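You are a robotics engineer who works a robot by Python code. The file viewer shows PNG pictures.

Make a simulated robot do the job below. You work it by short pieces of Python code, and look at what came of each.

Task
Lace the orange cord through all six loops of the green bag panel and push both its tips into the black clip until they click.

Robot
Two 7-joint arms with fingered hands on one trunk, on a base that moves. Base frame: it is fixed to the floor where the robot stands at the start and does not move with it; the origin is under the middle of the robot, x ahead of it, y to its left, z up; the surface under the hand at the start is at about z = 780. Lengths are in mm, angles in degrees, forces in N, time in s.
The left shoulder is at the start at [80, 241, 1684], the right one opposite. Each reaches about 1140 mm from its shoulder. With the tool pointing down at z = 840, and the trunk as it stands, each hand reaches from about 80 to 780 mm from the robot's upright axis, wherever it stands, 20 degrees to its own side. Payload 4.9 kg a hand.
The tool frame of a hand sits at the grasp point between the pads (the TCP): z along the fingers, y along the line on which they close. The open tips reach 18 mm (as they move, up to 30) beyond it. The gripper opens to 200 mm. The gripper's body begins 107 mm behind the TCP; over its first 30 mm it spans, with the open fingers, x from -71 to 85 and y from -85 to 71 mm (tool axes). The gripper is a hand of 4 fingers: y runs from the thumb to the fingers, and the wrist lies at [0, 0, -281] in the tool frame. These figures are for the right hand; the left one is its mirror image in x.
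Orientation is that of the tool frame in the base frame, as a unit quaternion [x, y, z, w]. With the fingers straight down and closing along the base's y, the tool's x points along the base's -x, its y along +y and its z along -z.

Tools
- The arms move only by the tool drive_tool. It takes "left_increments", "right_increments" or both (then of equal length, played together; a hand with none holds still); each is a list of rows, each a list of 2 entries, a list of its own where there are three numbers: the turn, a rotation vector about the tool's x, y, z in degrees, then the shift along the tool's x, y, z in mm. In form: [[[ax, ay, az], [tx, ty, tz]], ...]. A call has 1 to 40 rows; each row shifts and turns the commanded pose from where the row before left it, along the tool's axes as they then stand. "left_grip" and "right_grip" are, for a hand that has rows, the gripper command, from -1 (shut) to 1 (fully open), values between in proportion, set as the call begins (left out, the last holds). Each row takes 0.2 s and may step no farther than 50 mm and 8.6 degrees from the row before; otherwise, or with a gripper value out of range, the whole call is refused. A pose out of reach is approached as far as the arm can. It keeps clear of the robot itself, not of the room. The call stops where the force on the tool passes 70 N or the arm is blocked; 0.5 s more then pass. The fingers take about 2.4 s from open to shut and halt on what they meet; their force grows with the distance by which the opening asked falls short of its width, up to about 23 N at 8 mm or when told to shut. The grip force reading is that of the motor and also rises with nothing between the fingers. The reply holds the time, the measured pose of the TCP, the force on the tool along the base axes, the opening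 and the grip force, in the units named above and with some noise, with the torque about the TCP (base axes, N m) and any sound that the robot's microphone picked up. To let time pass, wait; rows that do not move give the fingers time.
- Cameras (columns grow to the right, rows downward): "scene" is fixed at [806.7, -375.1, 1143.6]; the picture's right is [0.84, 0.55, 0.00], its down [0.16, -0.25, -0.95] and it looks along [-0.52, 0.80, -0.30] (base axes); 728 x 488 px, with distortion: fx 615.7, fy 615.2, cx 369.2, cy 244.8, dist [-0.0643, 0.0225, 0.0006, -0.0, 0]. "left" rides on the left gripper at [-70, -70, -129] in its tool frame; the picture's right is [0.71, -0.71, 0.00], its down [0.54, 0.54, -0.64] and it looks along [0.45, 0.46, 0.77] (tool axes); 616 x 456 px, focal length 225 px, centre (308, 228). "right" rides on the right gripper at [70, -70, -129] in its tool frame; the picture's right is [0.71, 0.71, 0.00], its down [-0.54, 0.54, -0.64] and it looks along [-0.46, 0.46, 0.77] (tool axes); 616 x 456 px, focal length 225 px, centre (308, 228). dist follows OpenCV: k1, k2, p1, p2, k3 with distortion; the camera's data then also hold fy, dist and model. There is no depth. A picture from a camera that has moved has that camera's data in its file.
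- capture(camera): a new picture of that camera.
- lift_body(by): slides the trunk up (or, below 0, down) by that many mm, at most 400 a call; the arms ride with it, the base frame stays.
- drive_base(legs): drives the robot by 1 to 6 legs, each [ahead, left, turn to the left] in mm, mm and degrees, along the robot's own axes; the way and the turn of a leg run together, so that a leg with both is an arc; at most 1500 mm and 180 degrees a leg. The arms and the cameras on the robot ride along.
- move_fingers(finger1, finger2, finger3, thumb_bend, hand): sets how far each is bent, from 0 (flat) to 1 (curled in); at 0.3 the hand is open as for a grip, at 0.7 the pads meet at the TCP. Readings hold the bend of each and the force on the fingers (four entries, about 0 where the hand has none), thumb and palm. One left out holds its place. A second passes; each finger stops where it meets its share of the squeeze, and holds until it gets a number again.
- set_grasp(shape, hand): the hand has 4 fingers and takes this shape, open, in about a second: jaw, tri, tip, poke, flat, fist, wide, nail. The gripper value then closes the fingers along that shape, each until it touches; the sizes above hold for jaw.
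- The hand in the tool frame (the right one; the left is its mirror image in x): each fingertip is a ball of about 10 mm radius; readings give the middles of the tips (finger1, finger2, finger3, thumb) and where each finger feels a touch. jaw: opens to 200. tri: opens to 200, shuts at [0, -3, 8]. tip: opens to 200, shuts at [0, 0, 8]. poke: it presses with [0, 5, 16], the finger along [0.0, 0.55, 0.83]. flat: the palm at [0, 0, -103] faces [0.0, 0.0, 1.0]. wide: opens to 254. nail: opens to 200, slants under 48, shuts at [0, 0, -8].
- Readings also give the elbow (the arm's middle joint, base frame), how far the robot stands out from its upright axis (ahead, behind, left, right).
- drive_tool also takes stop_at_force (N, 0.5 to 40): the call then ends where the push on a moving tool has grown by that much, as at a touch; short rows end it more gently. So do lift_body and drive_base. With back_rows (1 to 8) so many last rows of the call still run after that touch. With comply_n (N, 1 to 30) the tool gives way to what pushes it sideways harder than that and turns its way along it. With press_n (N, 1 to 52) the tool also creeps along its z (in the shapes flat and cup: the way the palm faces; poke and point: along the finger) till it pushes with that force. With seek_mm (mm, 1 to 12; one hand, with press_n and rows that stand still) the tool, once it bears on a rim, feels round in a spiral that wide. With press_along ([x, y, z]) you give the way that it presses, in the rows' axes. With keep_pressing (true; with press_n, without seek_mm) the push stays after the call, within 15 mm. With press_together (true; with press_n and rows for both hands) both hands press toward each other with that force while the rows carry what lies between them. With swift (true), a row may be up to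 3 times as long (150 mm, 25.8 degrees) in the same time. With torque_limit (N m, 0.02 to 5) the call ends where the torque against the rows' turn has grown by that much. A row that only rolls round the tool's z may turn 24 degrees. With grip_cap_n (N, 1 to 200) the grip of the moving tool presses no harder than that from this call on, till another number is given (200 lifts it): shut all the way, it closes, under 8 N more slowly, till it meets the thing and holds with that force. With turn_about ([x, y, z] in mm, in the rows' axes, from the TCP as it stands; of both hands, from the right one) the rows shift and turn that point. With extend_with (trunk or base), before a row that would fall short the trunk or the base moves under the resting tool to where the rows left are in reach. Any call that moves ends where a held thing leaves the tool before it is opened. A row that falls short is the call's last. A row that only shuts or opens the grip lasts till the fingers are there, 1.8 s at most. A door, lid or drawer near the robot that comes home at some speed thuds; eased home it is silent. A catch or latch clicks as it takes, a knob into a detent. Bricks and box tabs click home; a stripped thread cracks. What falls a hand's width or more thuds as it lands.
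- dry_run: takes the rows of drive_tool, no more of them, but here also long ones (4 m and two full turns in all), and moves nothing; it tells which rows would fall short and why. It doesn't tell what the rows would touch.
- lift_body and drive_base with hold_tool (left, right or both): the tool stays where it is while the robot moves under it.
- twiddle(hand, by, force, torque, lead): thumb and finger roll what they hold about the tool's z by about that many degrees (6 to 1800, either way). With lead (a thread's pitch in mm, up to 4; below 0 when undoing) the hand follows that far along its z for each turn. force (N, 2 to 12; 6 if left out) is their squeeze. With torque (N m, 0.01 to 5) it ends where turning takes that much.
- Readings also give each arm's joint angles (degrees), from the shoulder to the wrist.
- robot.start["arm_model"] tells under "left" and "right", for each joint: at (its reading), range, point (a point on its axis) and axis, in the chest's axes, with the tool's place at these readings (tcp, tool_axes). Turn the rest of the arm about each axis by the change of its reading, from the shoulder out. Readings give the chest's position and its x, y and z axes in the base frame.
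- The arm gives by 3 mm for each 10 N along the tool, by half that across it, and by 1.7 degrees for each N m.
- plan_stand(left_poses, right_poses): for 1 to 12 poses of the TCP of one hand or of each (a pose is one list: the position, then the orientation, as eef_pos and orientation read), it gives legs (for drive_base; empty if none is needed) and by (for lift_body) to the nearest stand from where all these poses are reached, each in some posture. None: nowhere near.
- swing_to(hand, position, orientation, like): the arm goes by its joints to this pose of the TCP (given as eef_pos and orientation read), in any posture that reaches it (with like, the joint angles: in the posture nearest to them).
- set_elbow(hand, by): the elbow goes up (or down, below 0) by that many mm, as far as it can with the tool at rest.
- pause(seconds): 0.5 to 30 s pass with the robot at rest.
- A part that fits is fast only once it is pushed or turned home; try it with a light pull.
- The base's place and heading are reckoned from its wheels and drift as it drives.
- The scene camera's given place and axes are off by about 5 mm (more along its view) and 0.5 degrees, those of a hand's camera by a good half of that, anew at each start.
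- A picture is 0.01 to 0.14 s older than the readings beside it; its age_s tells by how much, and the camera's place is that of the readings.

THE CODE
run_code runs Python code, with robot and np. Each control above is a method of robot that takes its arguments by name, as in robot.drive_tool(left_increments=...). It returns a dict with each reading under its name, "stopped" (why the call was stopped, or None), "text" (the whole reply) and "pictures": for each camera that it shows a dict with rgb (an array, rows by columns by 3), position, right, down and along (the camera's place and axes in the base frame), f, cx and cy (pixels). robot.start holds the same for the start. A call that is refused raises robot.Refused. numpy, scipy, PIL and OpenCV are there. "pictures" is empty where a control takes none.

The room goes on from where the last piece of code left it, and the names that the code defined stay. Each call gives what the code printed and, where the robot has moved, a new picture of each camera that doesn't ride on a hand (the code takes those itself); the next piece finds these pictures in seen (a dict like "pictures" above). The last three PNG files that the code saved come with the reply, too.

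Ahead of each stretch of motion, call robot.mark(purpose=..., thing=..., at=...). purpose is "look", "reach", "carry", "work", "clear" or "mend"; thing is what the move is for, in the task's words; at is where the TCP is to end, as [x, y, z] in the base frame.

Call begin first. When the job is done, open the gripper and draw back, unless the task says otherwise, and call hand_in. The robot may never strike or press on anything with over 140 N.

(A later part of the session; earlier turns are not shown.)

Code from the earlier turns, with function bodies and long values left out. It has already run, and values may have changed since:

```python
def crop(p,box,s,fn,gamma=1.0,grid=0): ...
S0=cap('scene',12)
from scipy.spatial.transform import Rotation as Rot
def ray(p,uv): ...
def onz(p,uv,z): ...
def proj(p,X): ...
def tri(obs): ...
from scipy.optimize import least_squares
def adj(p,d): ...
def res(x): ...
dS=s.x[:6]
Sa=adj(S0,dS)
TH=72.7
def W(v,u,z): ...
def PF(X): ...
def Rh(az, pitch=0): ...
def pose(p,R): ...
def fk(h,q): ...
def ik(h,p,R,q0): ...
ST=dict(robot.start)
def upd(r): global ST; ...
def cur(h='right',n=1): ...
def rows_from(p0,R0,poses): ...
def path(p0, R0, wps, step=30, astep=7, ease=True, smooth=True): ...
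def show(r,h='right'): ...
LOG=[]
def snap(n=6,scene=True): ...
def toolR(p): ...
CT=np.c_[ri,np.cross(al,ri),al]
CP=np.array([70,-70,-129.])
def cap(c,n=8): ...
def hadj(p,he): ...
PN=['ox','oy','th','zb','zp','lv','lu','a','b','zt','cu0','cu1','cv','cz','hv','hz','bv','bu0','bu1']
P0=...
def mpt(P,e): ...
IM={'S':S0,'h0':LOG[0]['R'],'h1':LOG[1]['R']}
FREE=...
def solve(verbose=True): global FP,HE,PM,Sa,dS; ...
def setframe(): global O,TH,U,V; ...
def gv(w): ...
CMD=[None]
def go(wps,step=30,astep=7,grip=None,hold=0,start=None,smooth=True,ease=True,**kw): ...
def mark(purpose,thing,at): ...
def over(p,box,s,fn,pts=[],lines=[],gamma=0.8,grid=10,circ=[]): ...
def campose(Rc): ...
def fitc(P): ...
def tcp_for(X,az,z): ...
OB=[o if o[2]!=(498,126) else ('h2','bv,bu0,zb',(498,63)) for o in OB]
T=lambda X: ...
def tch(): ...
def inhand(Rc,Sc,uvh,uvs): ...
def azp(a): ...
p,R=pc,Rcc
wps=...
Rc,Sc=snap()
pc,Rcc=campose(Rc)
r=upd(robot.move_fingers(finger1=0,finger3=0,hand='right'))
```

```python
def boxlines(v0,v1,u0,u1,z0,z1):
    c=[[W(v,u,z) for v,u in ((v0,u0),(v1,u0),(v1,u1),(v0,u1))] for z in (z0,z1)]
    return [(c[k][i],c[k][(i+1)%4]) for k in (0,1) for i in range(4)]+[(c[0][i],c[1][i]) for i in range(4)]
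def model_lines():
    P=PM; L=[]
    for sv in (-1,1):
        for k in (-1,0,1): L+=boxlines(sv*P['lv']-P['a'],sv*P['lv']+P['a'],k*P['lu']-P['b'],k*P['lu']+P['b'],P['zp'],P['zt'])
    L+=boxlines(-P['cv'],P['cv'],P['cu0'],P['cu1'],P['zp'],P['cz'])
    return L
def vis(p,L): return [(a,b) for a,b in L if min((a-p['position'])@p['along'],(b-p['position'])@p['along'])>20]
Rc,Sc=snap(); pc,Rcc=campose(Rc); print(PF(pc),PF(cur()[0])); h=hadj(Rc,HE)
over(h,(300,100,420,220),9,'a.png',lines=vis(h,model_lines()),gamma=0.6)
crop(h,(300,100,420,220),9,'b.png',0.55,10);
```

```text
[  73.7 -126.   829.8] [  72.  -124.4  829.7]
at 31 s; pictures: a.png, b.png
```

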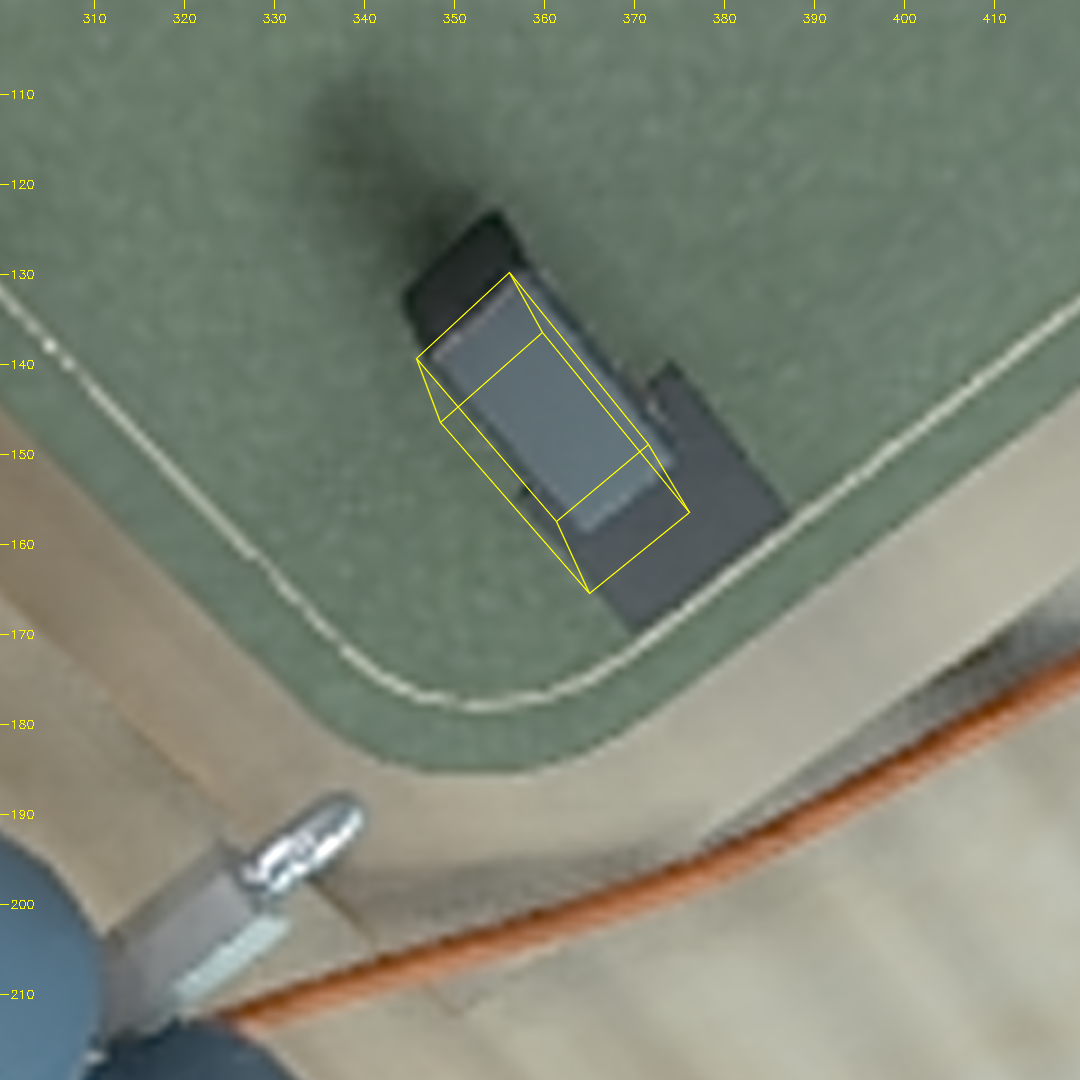

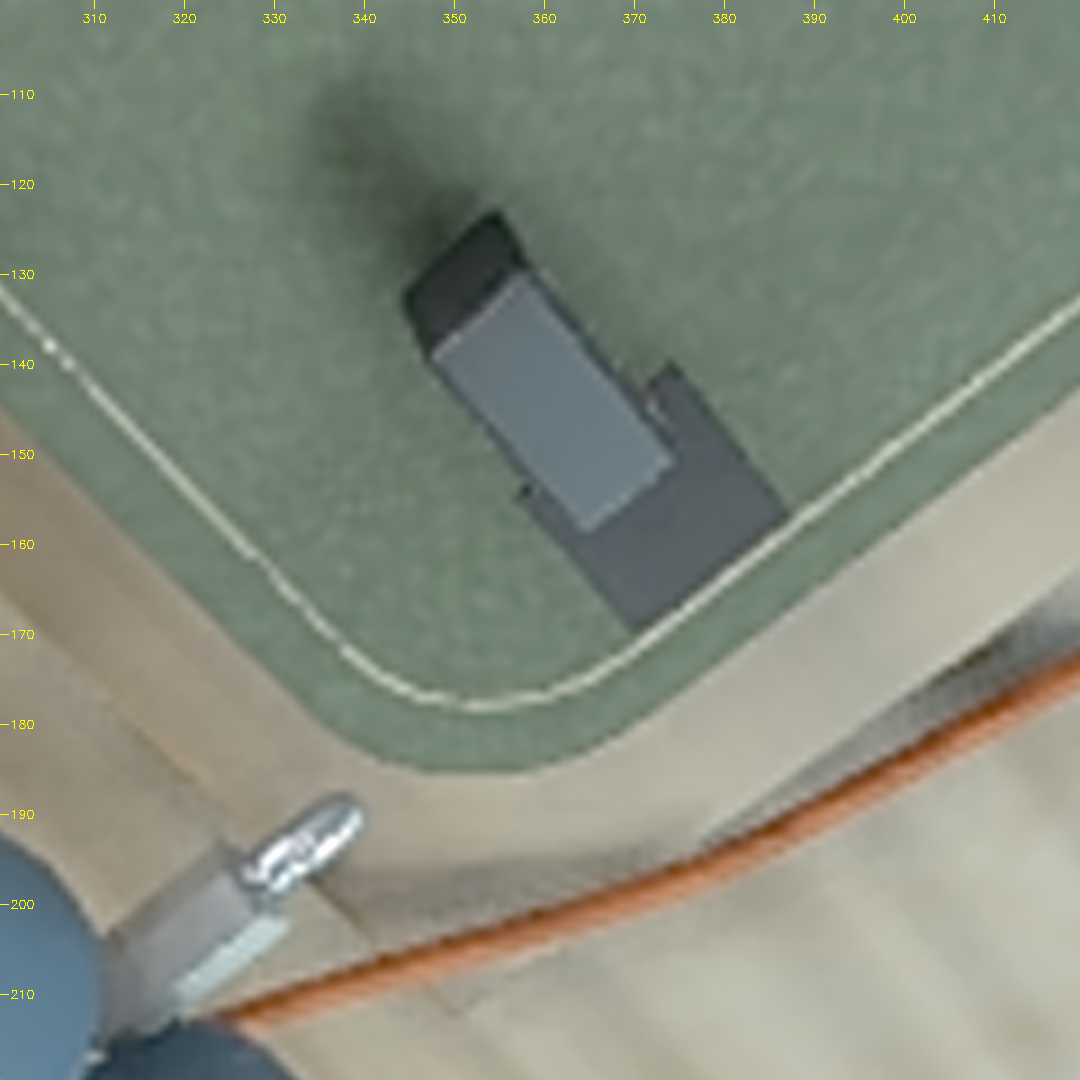

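```python
def fuse(Rc,st):
    # camera data with the pose averaged with the arm's reading
    pc,Rcc=campose(Rc); p=np.array(st['right_eef_pos']); R=Rot.from_quat(st['right_orientation'])
    pm=(pc+p)/2; Rm=Rot.concatenate([Rcc,R]).mean(); q=dict(Rc); M=Rm.as_matrix()
    q['position']=pm+M@CP; q['right'],q['down'],q['along']=(M@CT).T; return q
def snap(n=6,scene=True):
    Rc=cap('right',n); Sc=cap('scene',n) if scene else None
    LOG.append(dict(R=Rc,S=Sc,st={k:v for k,v in ST.items() if k!='pictures'})); return fuse(Rc,ST),Sc
for i,l in enumerate(LOG):
    pc_,Rc_=campose(l['R']); print(i,l['st']['time_s'],pc_-l['st']['right_eef_pos'],np.round(np.degrees((Rc_*Rot.from_quat(l['st']['right_orientation']).inv()).as_rotvec()),2).tolist())
IM['h0']=fuse(LOG[0]['R'],LOG[0]['st']); IM['h1']=fuse(LOG[1]['R'],LOG[1]['st']); IM['h2']=fuse(LOG[2]['R'],LOG[2]['st']); IM['h3']=fuse(LOG[-1]['R'],LOG[-1]['st'])
crop(Rc,(420,10,520,110),9,'a.png',0.45,10)
crop(LOG[6]['R'],(370,220,616,310),6,'b.png',0.5,10);
```

```text
0 6.9 [ 0.  -1.6 -0.7] [0.22, -0.07, -0.01]
1 10.2 [2.5 0.7 1. ] [0.1, 0.01, 0.03]
2 13.9 [-0.3 -1.5 -1.2] [0.15, 0.02, -0.05]
3 16.1 [ 0.5 -0.9  1. ] [0.25, 0.13, 0.04]
4 17.7 [ 0.9 -0.3  0.7] [0.07, 0.01, 0.07]
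5 20.4 [-0.8 -0.4 -0.3] [0.07, -0.09, 0.18]
6 20.9 [-0.7 -0.5 -0.3] [0.09, -0.1, 0.18]
7 22.4 [-0.1 -0.3 -0.6] [0.17, 0.06, -0.1]
8 23.6 [ 0.2  0.2 -0.2] [0.06, -0.11, -0.19]
9 29.4 [ 1.2 -2.   0.1] [0.0, -0.01, 0.06]
10 31.2 [ 1.2 -2.1  0.1] [-0.01, -0.01, 0.06]
at 31 s; pictures: a.png, b.png
```

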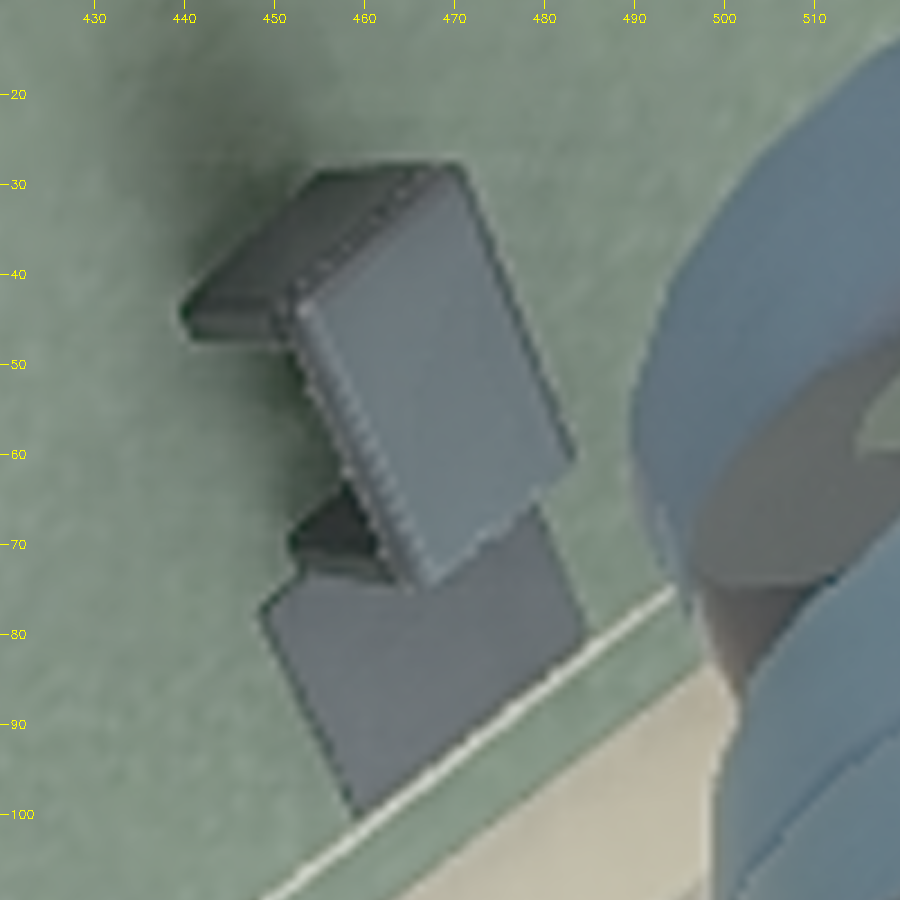

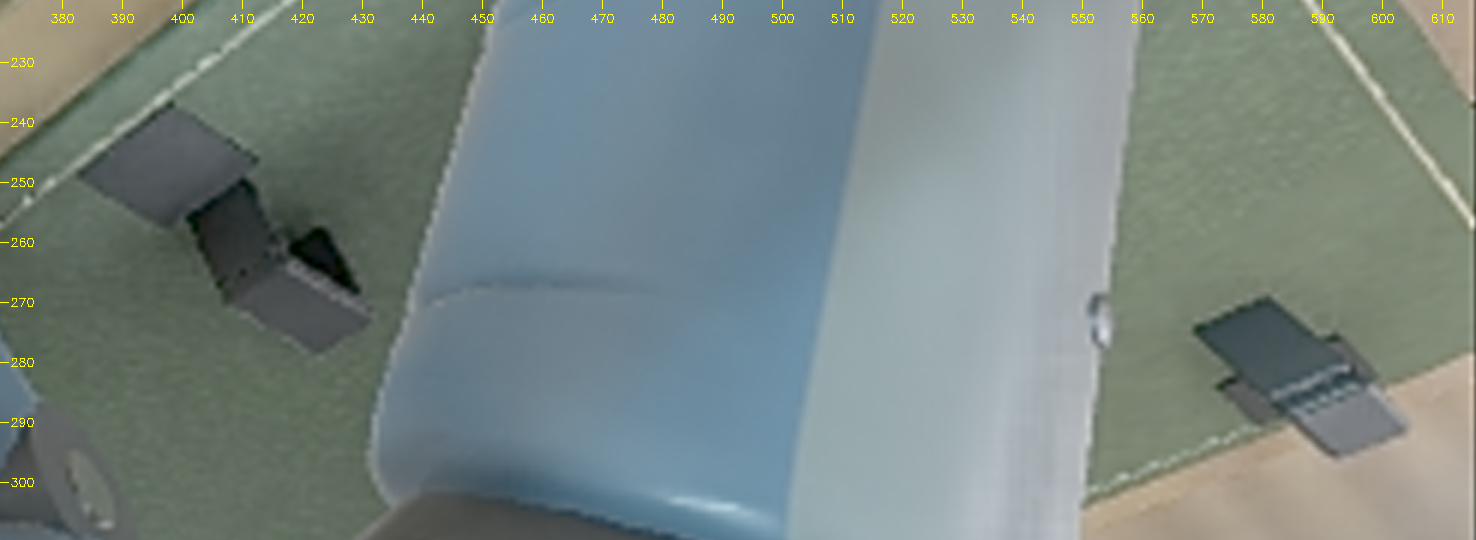

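```python
IM['h6']=fuse(LOG[6]['R'],LOG[6]['st'])
OB+=[('h3','lv-a,-lu-b,zt',(347.2,139.2)),('h3','lv-a,-lu+b,zt',(358,129.2)),('h3','lv+a,-lu+b,zt',(374.6,150.8)),('h3','lv+a,-lu-b,zt',(364.5,159)),('h3','lv-a,-lu+b,zp',(354.6,122.5)),('h3','lv-a,-lu-b,zp',(344,132.3)),
('h3','lv-a,-b,zp',(439.2,43.8)),('h3','lv-a,b,zp',(454.5,28.6)),('h3','lv-a,b,zt',(470.5,27.3)),('h3','lv+a,b,zt',(483.5,60.7)),('h3','lv+a,-b,zt',(467,75.6)),('h3','lv-a,-b,zt',(453.2,43.3)),('h3','lv+a,-b,zp',(453.5,73.2)),
('h6','lv+a,-b,zp',(410.7,249.2)),('h6','lv+a,b,zp',(400.7,255.8)),('h6','lv+a,b,zt',(407.3,270.3)),('h6','lv-a,b,zt',(422.5,278.8)),('h6','lv-a,-b,zt',(432,272.3)),
('h6','-lv+a,-lu-b,zp',(581,268.8)),('h6','-lv+a,-lu+b,zp',(568.5,274.5)),('h6','-lv-a,-lu-b,zt',(604.2,291)),('h6','-lv-a,-lu+b,zt',(592.8,296.2))]
CON=[('zb',789,0.8),('zb-bt',780,0.6)]
import inspect
def solve(verbose=True):
    global PM,HE,Sa,FP,dS,DH
    hs=[k for k in IM if k!='S']; fn=list(FREE)
    def unpack(x):
        P=dict(zip(PN,x[:len(PN)])); i=len(PN); he=x[i:i+6]; ds=x[i+6:i+12]; i+=12
        dh={k:x[i+6*j:i+6*j+6] for j,k in enumerate(hs)}; i+=6*len(hs)
        return P,he,ds,dh,dict(zip(fn,x[i:].reshape(-1,3)))
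    def res(x,det=False):
        P,he,ds,dh,F=unpack(x); C={k:adj(hadj(IM[k],he),dh[k]) for k in hs}; C['S']=adj(IM['S'],ds); r=[];lab=[]
        for c,e,uv in OB: r+=list((proj(C[c],mpt(P,e))-uv)/0.4); lab.append((c,e))
        for n in fn:
            for c,uv in FREE[n]: r+=list((proj(C[c],F[n])-uv)/0.5); lab.append((c,n))
        if det: return lab,np.array(r).reshape(-1,2)*0.4
        r+=list(he/[2,2,2,.3,.3,.3])+list(ds/[6,6,5,.4,.4,.6])
        for k in hs: r+=list(dh[k]/[.5,.5,.5,.07,.07,.07])
        for e,val,sd in CON: r.append((eval(e,{},P)-val)/sd)
        return np.array(r)
    x0=np.r_[[P0[k] for k in PN],np.zeros(12+6*len(hs)),np.ravel([tri([(IM[c],uv) for c,uv in FREE[n]])[0] for n in fn])]
    s=least_squares(res,x0,loss='soft_l1',f_scale=2); PM,HE,dS,DH,FP=unpack(s.x); Sa=adj(S0,dS)
    if verbose:
        print('cost',round(s.cost),{k:round(float(v),1) for k,v in PM.items()}); print('he',np.round(HE,2).tolist(),'ds',np.round(dS,2).tolist()); print({k:np.round(v[:3],1).tolist() for k,v in DH.items()})
        lab,r=res(s.x,True); print([(l,np.round(q,1).tolist()) for l,q in zip(lab,r) if np.abs(q).max()>0.9])
    setframe()
solve()
for n in FP: print(n,FP[n],PF(FP[n]))
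print(inhand(fuse(LOG[8]['R'],LOG[8]['st']),LOG[8]['S'],(340,189.2),(407.7,343)))
print(PF(campose(IM['h3'])[0]+DH['h3'][:3]))
```

```text
cost 82 {'ox': 344.0, 'oy': 254.1, 'th': 72.7, 'zb': 787.3, 'zp': 791.9, 'lv': 71.7, 'lu': 69.7, 'a': 9.6, 'b': 4.5, 'zt': 806.6, 'cu0': 139.9, 'cu1': 160.0, 'cv': 26.5, 'cz': 813.9, 'hv': 13.8, 'hz': 805.0, 'bv': 123.9, 'bu0': -115.8, 'bu1': 172.2, 'bt': 6.5}
he [-0.96, 2.59, 0.72, -0.12, 0.48, -0.06] ds [-0.46, -0.87, 2.46, -0.31, 0.02, -0.4]
{'h0': [0.3, -0.2, -0.1], 'h1': [-0.3, 0.2, 0.4], 'h2': [-0.0, -0.1, -0.3], 'h3': [0.0, -0.1, -0.0], 'h6': [0.0, 0.1, 0.0]}
[(('S', 'lv+a,lu-b,zp'), [0.9, 0.2]), (('S', 'bv,bu1,zb'), [0.4, -1.4]), (('h2', 'lv-a,-b,zp'), [1.1, 0.9]), (('h2', 'bv,bu1,zb-bt'), [0.0, -1.7]), (('h3', 'lv-a,b,zp'), [1.1, 0.1]), (('h6', '-lv-a,-lu+b,zt'), [-1.0, -0.2])]
Apt [488.8 196.5 782.3] [155.4 -11.8 782.3]
Asl [493.6 205.3 782.5] [157.3  -2.  782.5]
Are [507.7 232.5 781.5] [162.7  28.2 781.5]
Bpt [568.5 154.7 782.3] [244.  -28.  782.3]
Bre [587.6 191.6 781.4] [251.2  13.  781.4]
(array([32. ,  0.4,  0.8]), [array([-0.3,  0. ]), array([-0.2, -0.1])])
[  75.8 -127.2  829.7]
at 31 s; pictures: none, as the robot has not moved
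```

```python
def pose_now():
    Rc=cap('right',1); return campose(fuse(Rc,ST))
def est():
    # commanded pose, nudged by the measured one
    p,R=pose_now()
    if CMD[0] is None: return p,R
    pc_,Rc_=CMD[0]; return (np.asarray(pc_)+p)/2,Rot.concatenate([Rc_,R]).mean()
p,R=pose_now()
tg=W(71.7,-109,799.3)
mark('work','first tip of the orange cord, into the first right loop',W(71.7,-85,799))
r=go([(W(72.5,-114,812),Rh(TH)),(tg,Rh(TH))],step=7,start=(p,R)); tch()
Rc,Sc=snap(); pc,Rcc=campose(Rc); print(PF(pc)); h=hadj(Rc,HE)
over(h,(285,135,395,245),9,'a.png',pts=[W(71.7,-74.2,798.2),W(71.7,-65.2,798.2)],lines=vis(h,model_lines()),gamma=0.6)
crop(Sc,(270,300,420,400),9,'b.png',0.7,10);
```

```text
t 32.9 stop None | pos [380.8 130.  799.4] PF [  72.1 -107.5  799.4] az 72.6 z [0.002, 0.004, -1.0] F [-0.3, 0.4, 0.2] w 120.9 g 4.7 ff [0.1, 4.2, 0.1, 0.0, 4.1, 0.1]
    ["right joints allow a turn about the tool's z of: [100.0, -250.0]"]
   rows 7 err [0.9 1.3 0.1] [0.23, -0.12, -0.07]
   tips [[135.3, 0.0, -6.4], [-0.3, 9.6, -8.1], [-136.2, -0.7, -6.6], [0.6, -9.4, -8.0]] ['right_touch: [-, [0.5, 2.8, -0.1], -, [-0.2, -3.0, -1.1]]']
[  72.4 -108.4  799.5]
at 33 s; pictures: scene, a.png, b.png
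```

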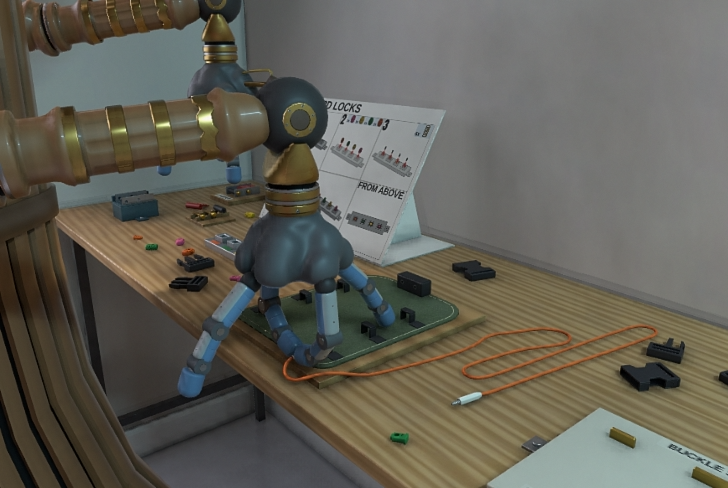

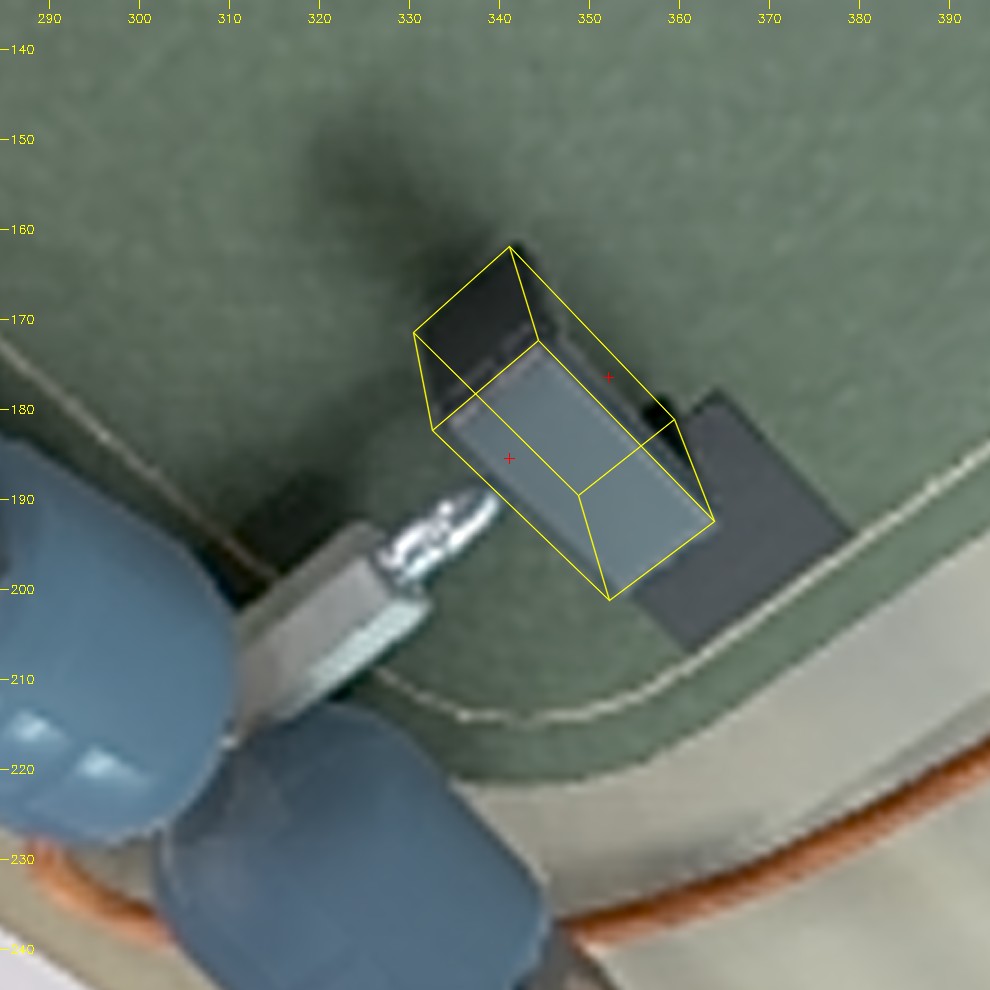

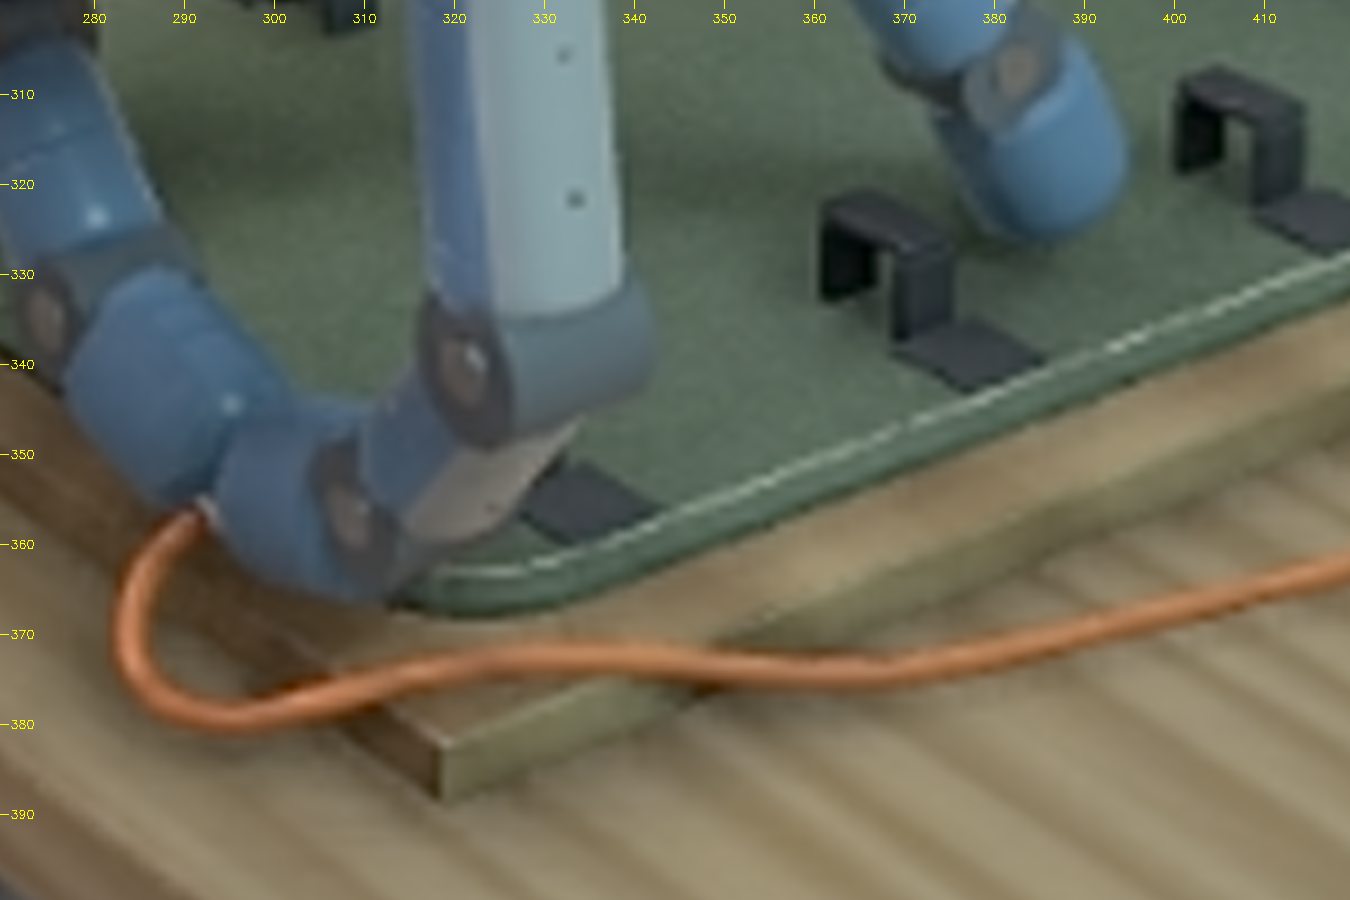

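```python
p,R=est()
r=go([(W(71.7,-83.5,798.5),Rh(TH))],step=4,start=(p,R),stop_at_force=2.5); tch()
Rc,Sc=snap(); pc,Rcc=campose(Rc); print(PF(pc)); h=hadj(Rc,HE)
over(h,(275,150,385,260),9,'a.png',pts=[W(71.7,-74.2,798.2),W(71.7,-65.2,798.2)],gamma=0.6)
crop(Sc,(270,300,420,400),9,'b.png',0.7,10);
```

```text
t 35.0 stop None | pos [386.3 153.6 798.5] PF [ 70.3 -83.3 798.5] az 72.6 z [0.002, 0.001, -1.0] F [-0.8, -1.9, -0.2] w 120.9 g 4.8 ff [0.0, 5.0, 0.1, 0.0, 5.0, 0.0]
    ["right joints allow a turn about the tool's z of: [100.0, -250.0]"]
   rows 8 err [-1.2  0.6  0. ] [0.07, -0.09, -0.07]
   tips [[135.3, 0.0, -6.4], [-0.3, 9.6, -8.1], [-136.2, -0.7, -6.6], [0.6, -9.4, -8.0]] ['right_touch: [-, [2.1, 4.4, -1.6], -, [0.2, -4.4, -1.6]]']
[ 71.  -83.8 798.8]
at 35 s; pictures: scene, a.png, b.png
```

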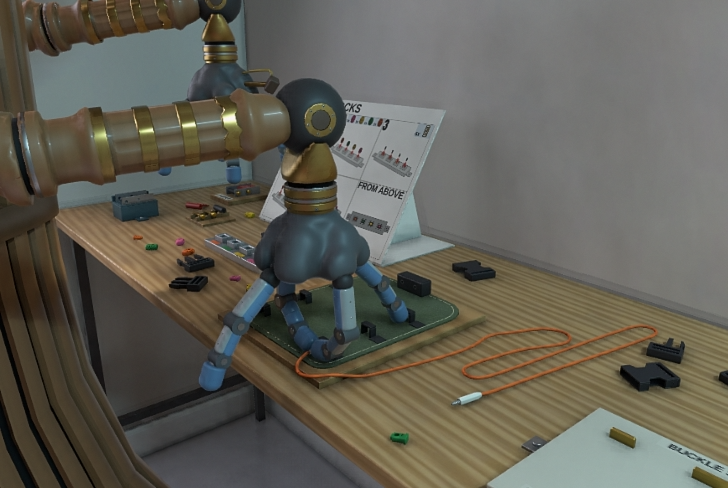

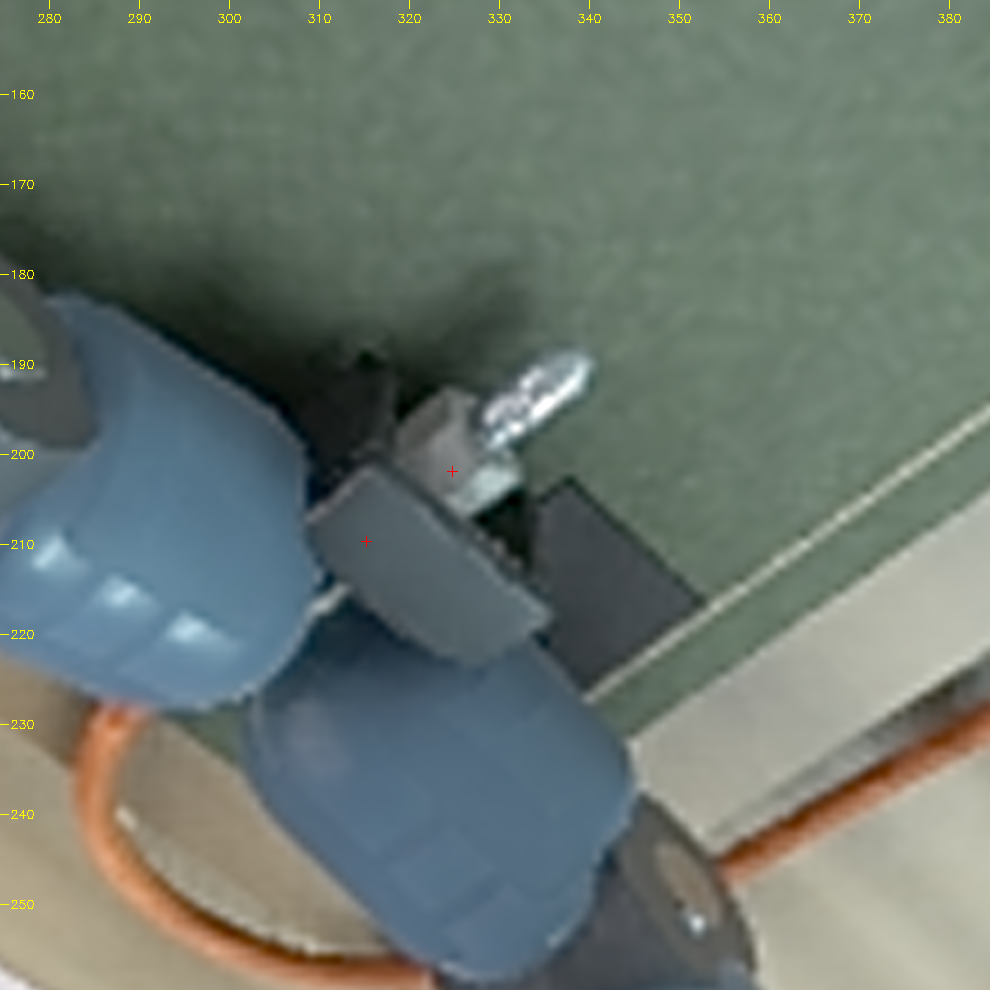

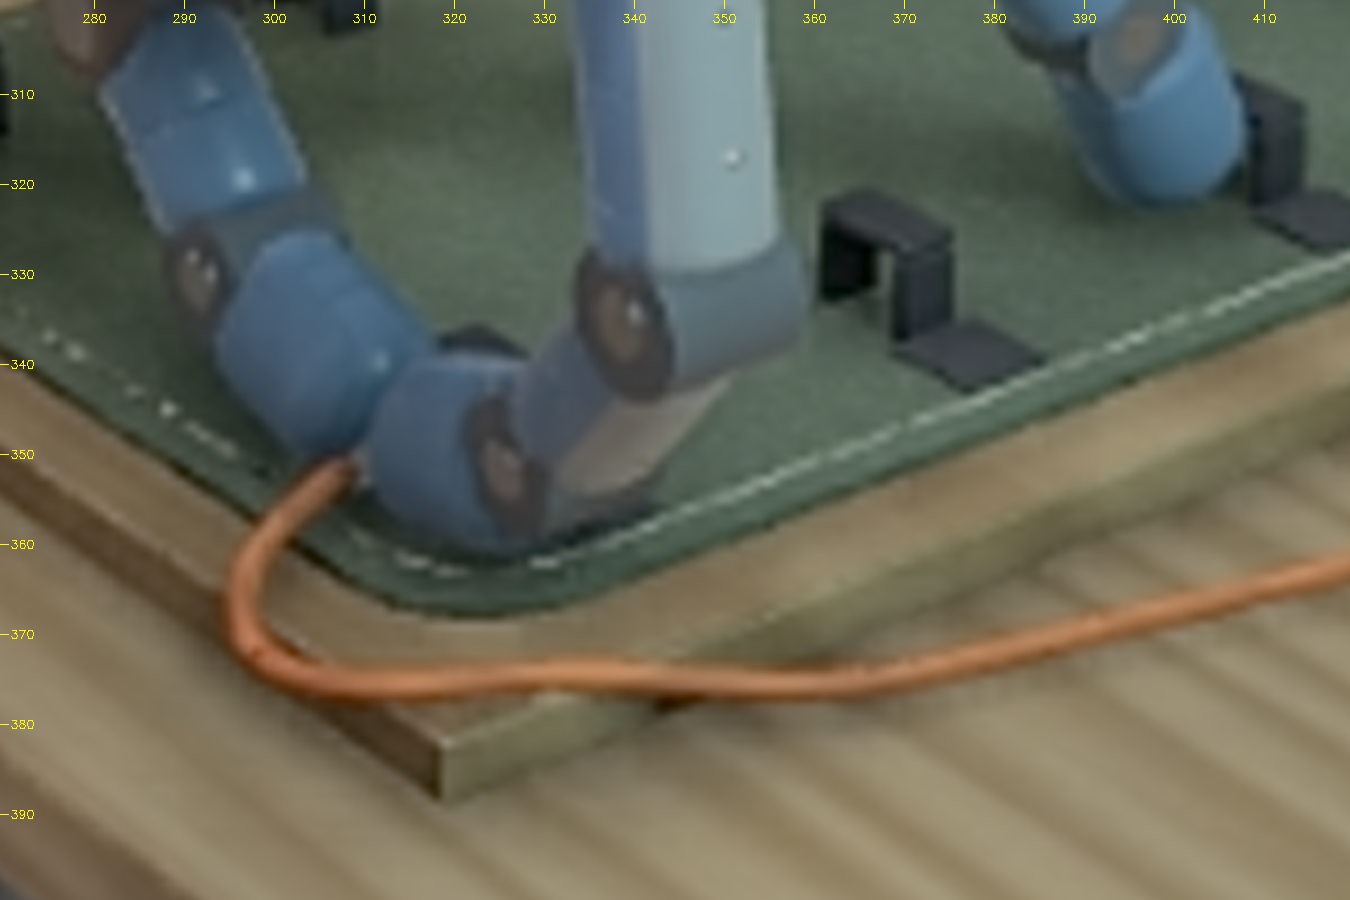

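```python
p,R=est()
mark('reach','orange cord, just behind its first tip',W(71.7,-98,796))
r=go([(W(71.7,-84.5,797.3),Rh(TH))],step=3,start=(p,R),grip=gv(10),hold=3,stop_at_force=8,grip_cap_n=10); tch(); print(r['right_shape'])
Rc,Sc=snap(); pc,Rcc=campose(Rc); print(PF(pc)); h=hadj(Rc,HE)
over(h,(275,150,385,260),9,'a.png',pts=[W(71.7,-74.2,798.2),W(71.7,-65.2,798.2)],gamma=0.6)
crop(Sc,(270,300,420,400),9,'b.png',0.7,10);
```

```text
t 36.3 stop None | pos [387.5 155.1 797.1] PF [ 71.  -81.5 797.1] az 72.6 z [0.002, 0.001, -1.0] F [0.1, 0.0, -0.9] w 10.9 g 0.1 ff [0.0, 0.1, 0.1, 0.1, 0.2, 0.1]
    ["right joints allow a turn about the tool's z of: [100.0, -250.0]"]
   rows 4 err [ 0.3  3.  -0.2] [0.07, -0.09, -0.07]
   tips [[138.0, 0.4, -6.4], [0.4, 15.0, -7.5], [-137.8, -0.7, -8.3], [0.5, -15.1, -8.5]] []
nail
[ 71.6 -82.9 797.2]
at 36 s; pictures: scene, a.png, b.png
```

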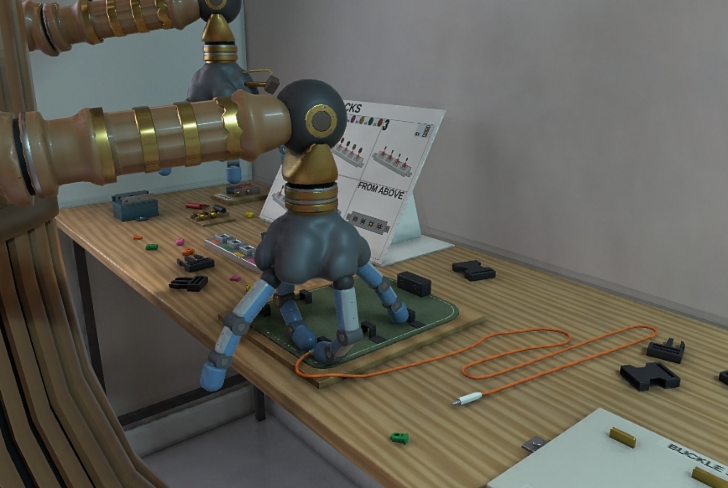

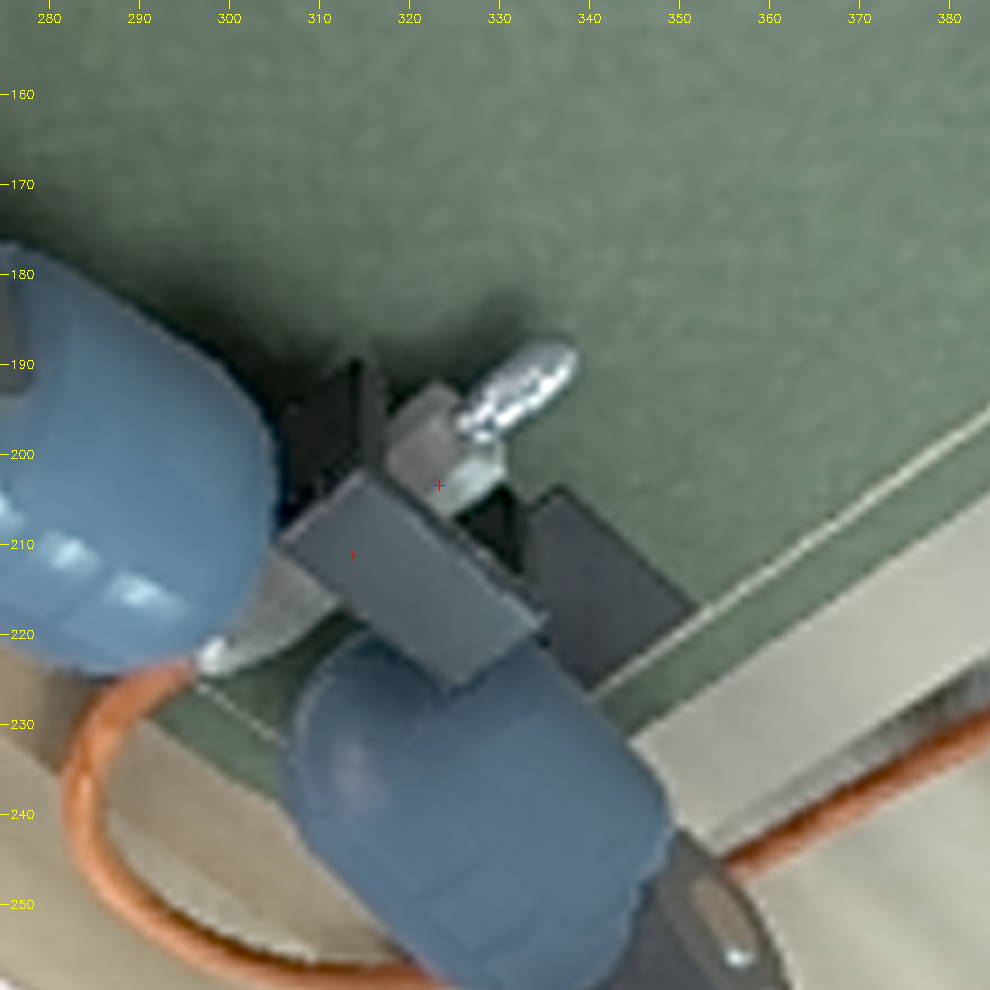

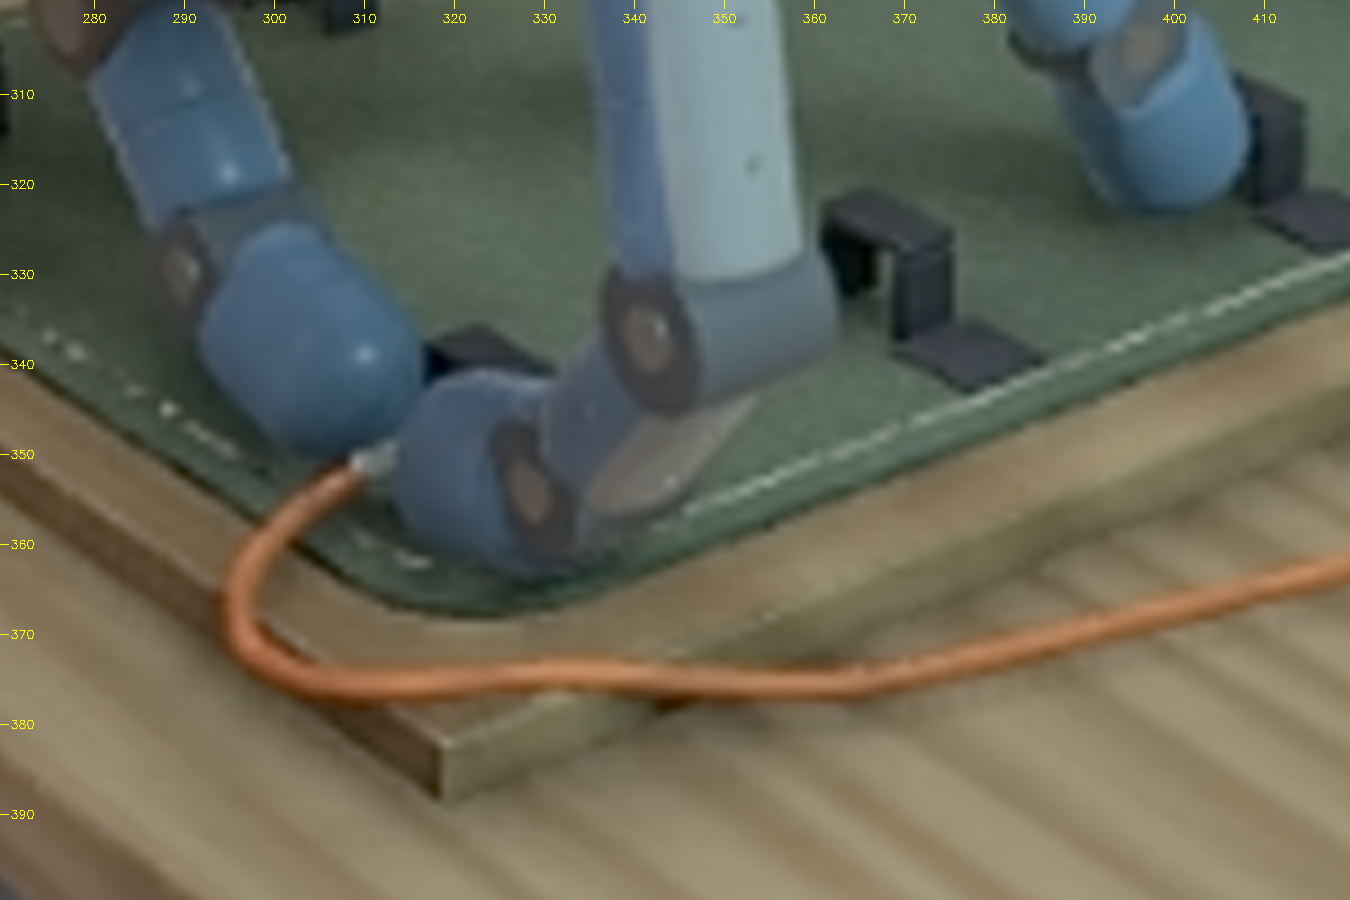

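```python
p,R=pose_now()
r=go([(W(71.5,-96,796.5),Rh(TH))],step=7,start=(p,R)); tch()
r=go([],hold=4,press_n=2); tch()
Rc,Sc=snap(); pc,Rcc=campose(Rc); print(PF(pc)); h=hadj(Rc,HE)
over(h,(275,150,385,260),9,'a.png',pts=[W(71.7,-74.2,798.2),W(71.7,-65.2,798.2),pc],gamma=0.6)
crop(Sc,(270,300,420,400),9,'b.png',0.7,10);
```

```text
t 37.4 stop None | pos [383.3 139.7 796. ] PF [ 71.6 -97.5 796. ] az 72.6 z [0.002, 0.001, -1.0] F [0.6, 0.2, -0.1] w 10.9 g 0.0 ff [0.0, 0.0, 0.0, 0.1, 0.0, 0.0]
    ["right joints allow a turn about the tool's z of: [100.0, -250.0]"]
   rows 3 err [-0.3 -1.4 -0.5] [0.07, -0.09, -0.07]
   tips [[146.3, 0.1, -13.4], [0.4, 15.0, -7.5], [-145.6, -0.4, -14.1], [-0.2, -14.3, -8.3]] []
t 38.6 stop None | pos [382.7 139.7 794.2] PF [ 71.1 -97.6 794.2] az 72.6 z [0.002, 0.001, -1.0] F [-0.1, 0.1, 3.2] w 10.9 g 0.0 ff [0.0, 0.7, 0.0, 0.1, 1.7, 0.0]
    ["right joints allow a turn about the tool's z of: [100.0, -250.0]"]
   tips [[146.3, 0.1, -13.4], [0.4, 15.0, -7.5], [-145.6, -0.4, -14.1], [-0.2, -14.3, -8.3]] ['right_touch: [-, [-0.3, 15.2, 0.9], -, [1.0, -14.5, 0.9]]']
[ 72.6 -97.6 794.2]
at 39 s; pictures: scene, a.png, b.png
```

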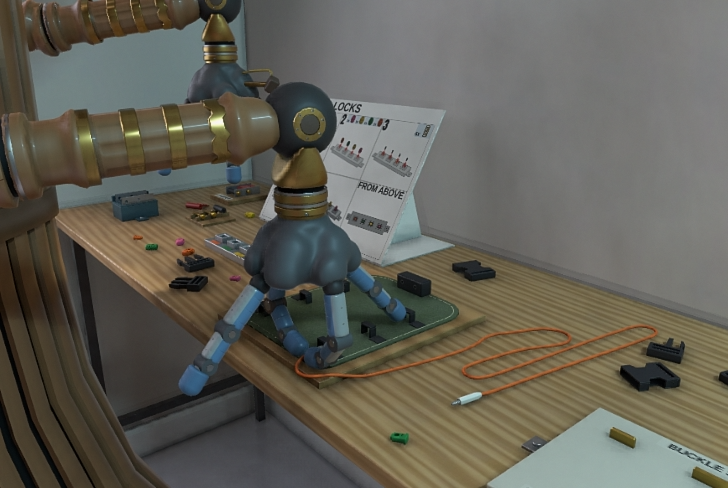

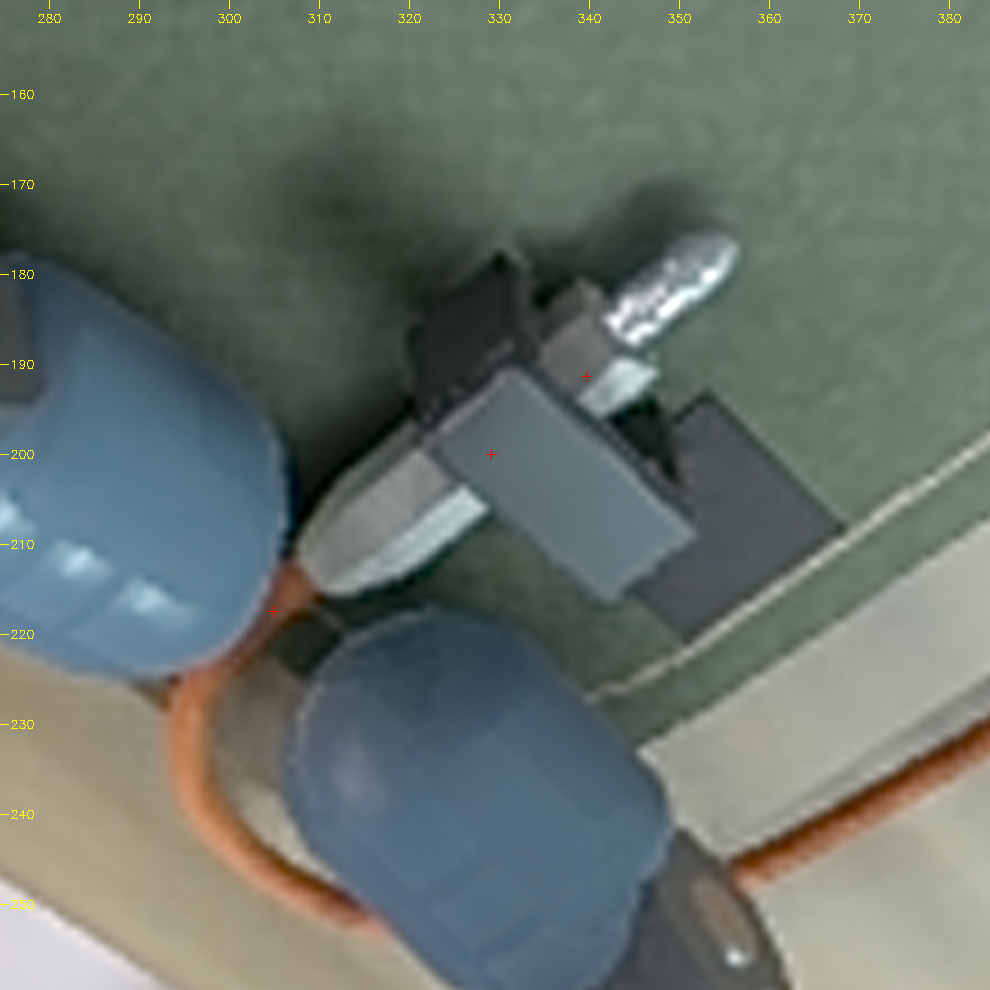

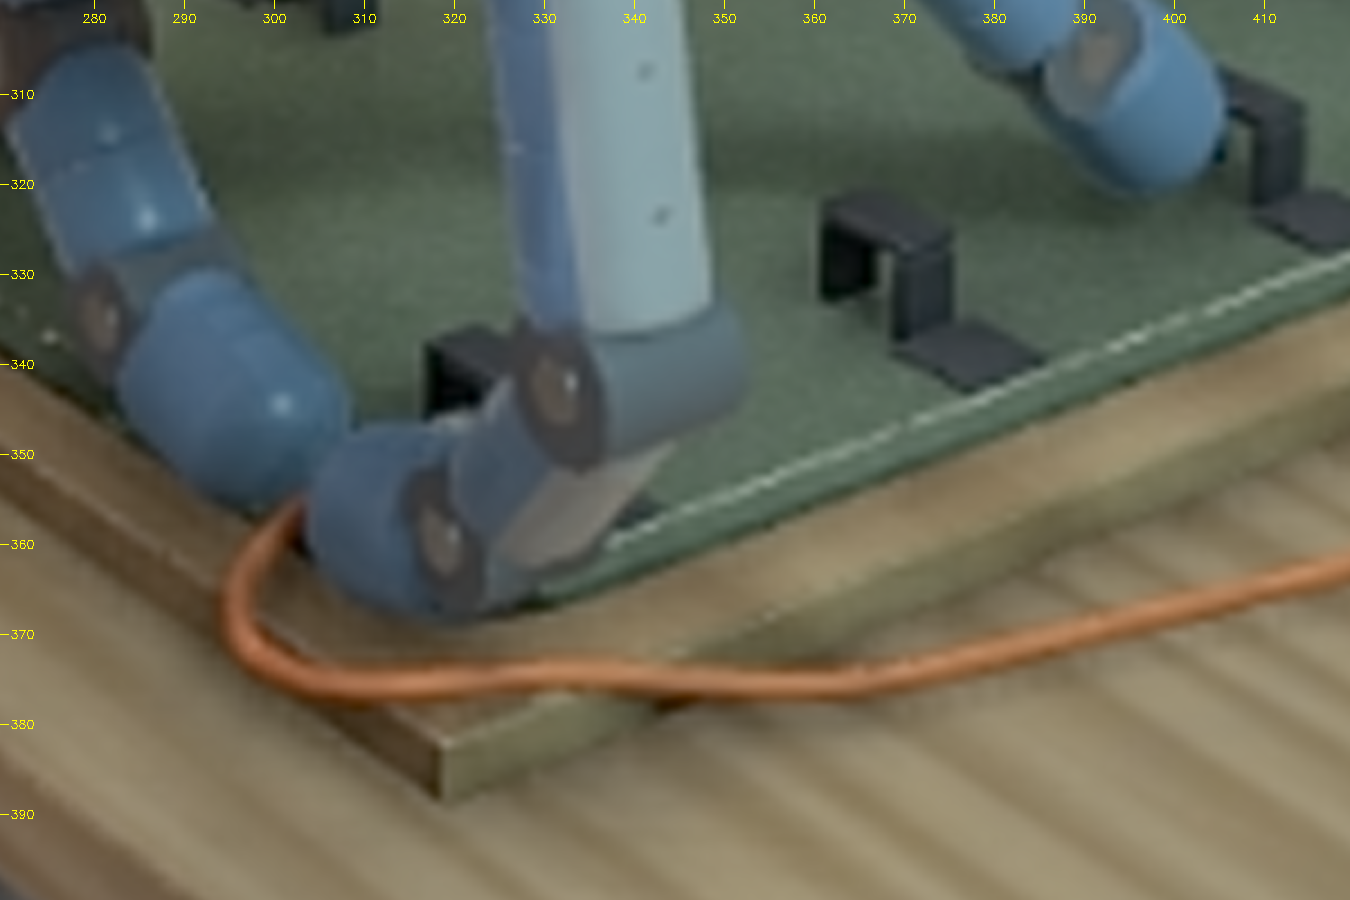

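```python
def rel(steps,**kw):
    r=upd(robot.drive_tool(right_increments=[[[0,0,0],list(map(float,s))] for s in steps],**kw)); show(r); tch(); CMD[0]=None; return r
mark('work','first tip of the orange cord, through the first right loop',W(71.7,-84,794.5))
r=rel([[0,0,-0.8],[0,0,0],[0,0,0],[3,0,0],[4,0,0],[4,0,0],[2.5,0,0]],right_grip=gv(0.4),stop_at_force=5)
Rc,Sc=snap(); pc,Rcc=campose(Rc); print(PF(pc)); h=hadj(Rc,HE)
over(h,(275,150,385,260),9,'a.png',pts=[W(71.7,-74.2,798.2),W(71.7,-65.2,798.2),pc],gamma=0.6)
crop(Sc,(270,300,420,400),9,'b.png',0.7,10);
```

```text
t 40.0 stop stopped in row 5 (right hand): the force on the tool changed by as much as was asked; the commanded pose now lies on the row's line, as far along as the tool got | pos [383.7 140.7 795.5] PF [ 71.7 -96.4 795.5] az 72.4 z [0.002, 0.001, -1.0] F [0.2, -1.2, 2.8] w 0.0 g 9.7 ff [0.4, 0.0, 0.0, 0.0, 3.1, 0.0]
    ["right joints allow a turn about the tool's z of: [100.0, -250.0]", "stopped in row 5 (right hand): the force on the tool changed by as much as was asked; the commanded pose now lies on the row's line, as far along as the tool got"]
   tips [[136.7, 0.1, -6.1], [0.0, 8.0, -6.3], [-134.5, 0.1, -2.7], [0.1, -7.8, -7.1]] ['right_touch: [[136.7, 0.0, 2.7], -, -, [-0.6, -0.3, 0.3]]']
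[ 71.7 -97.1 795.2]
at 40 s; pictures: scene, a.png, b.png
```

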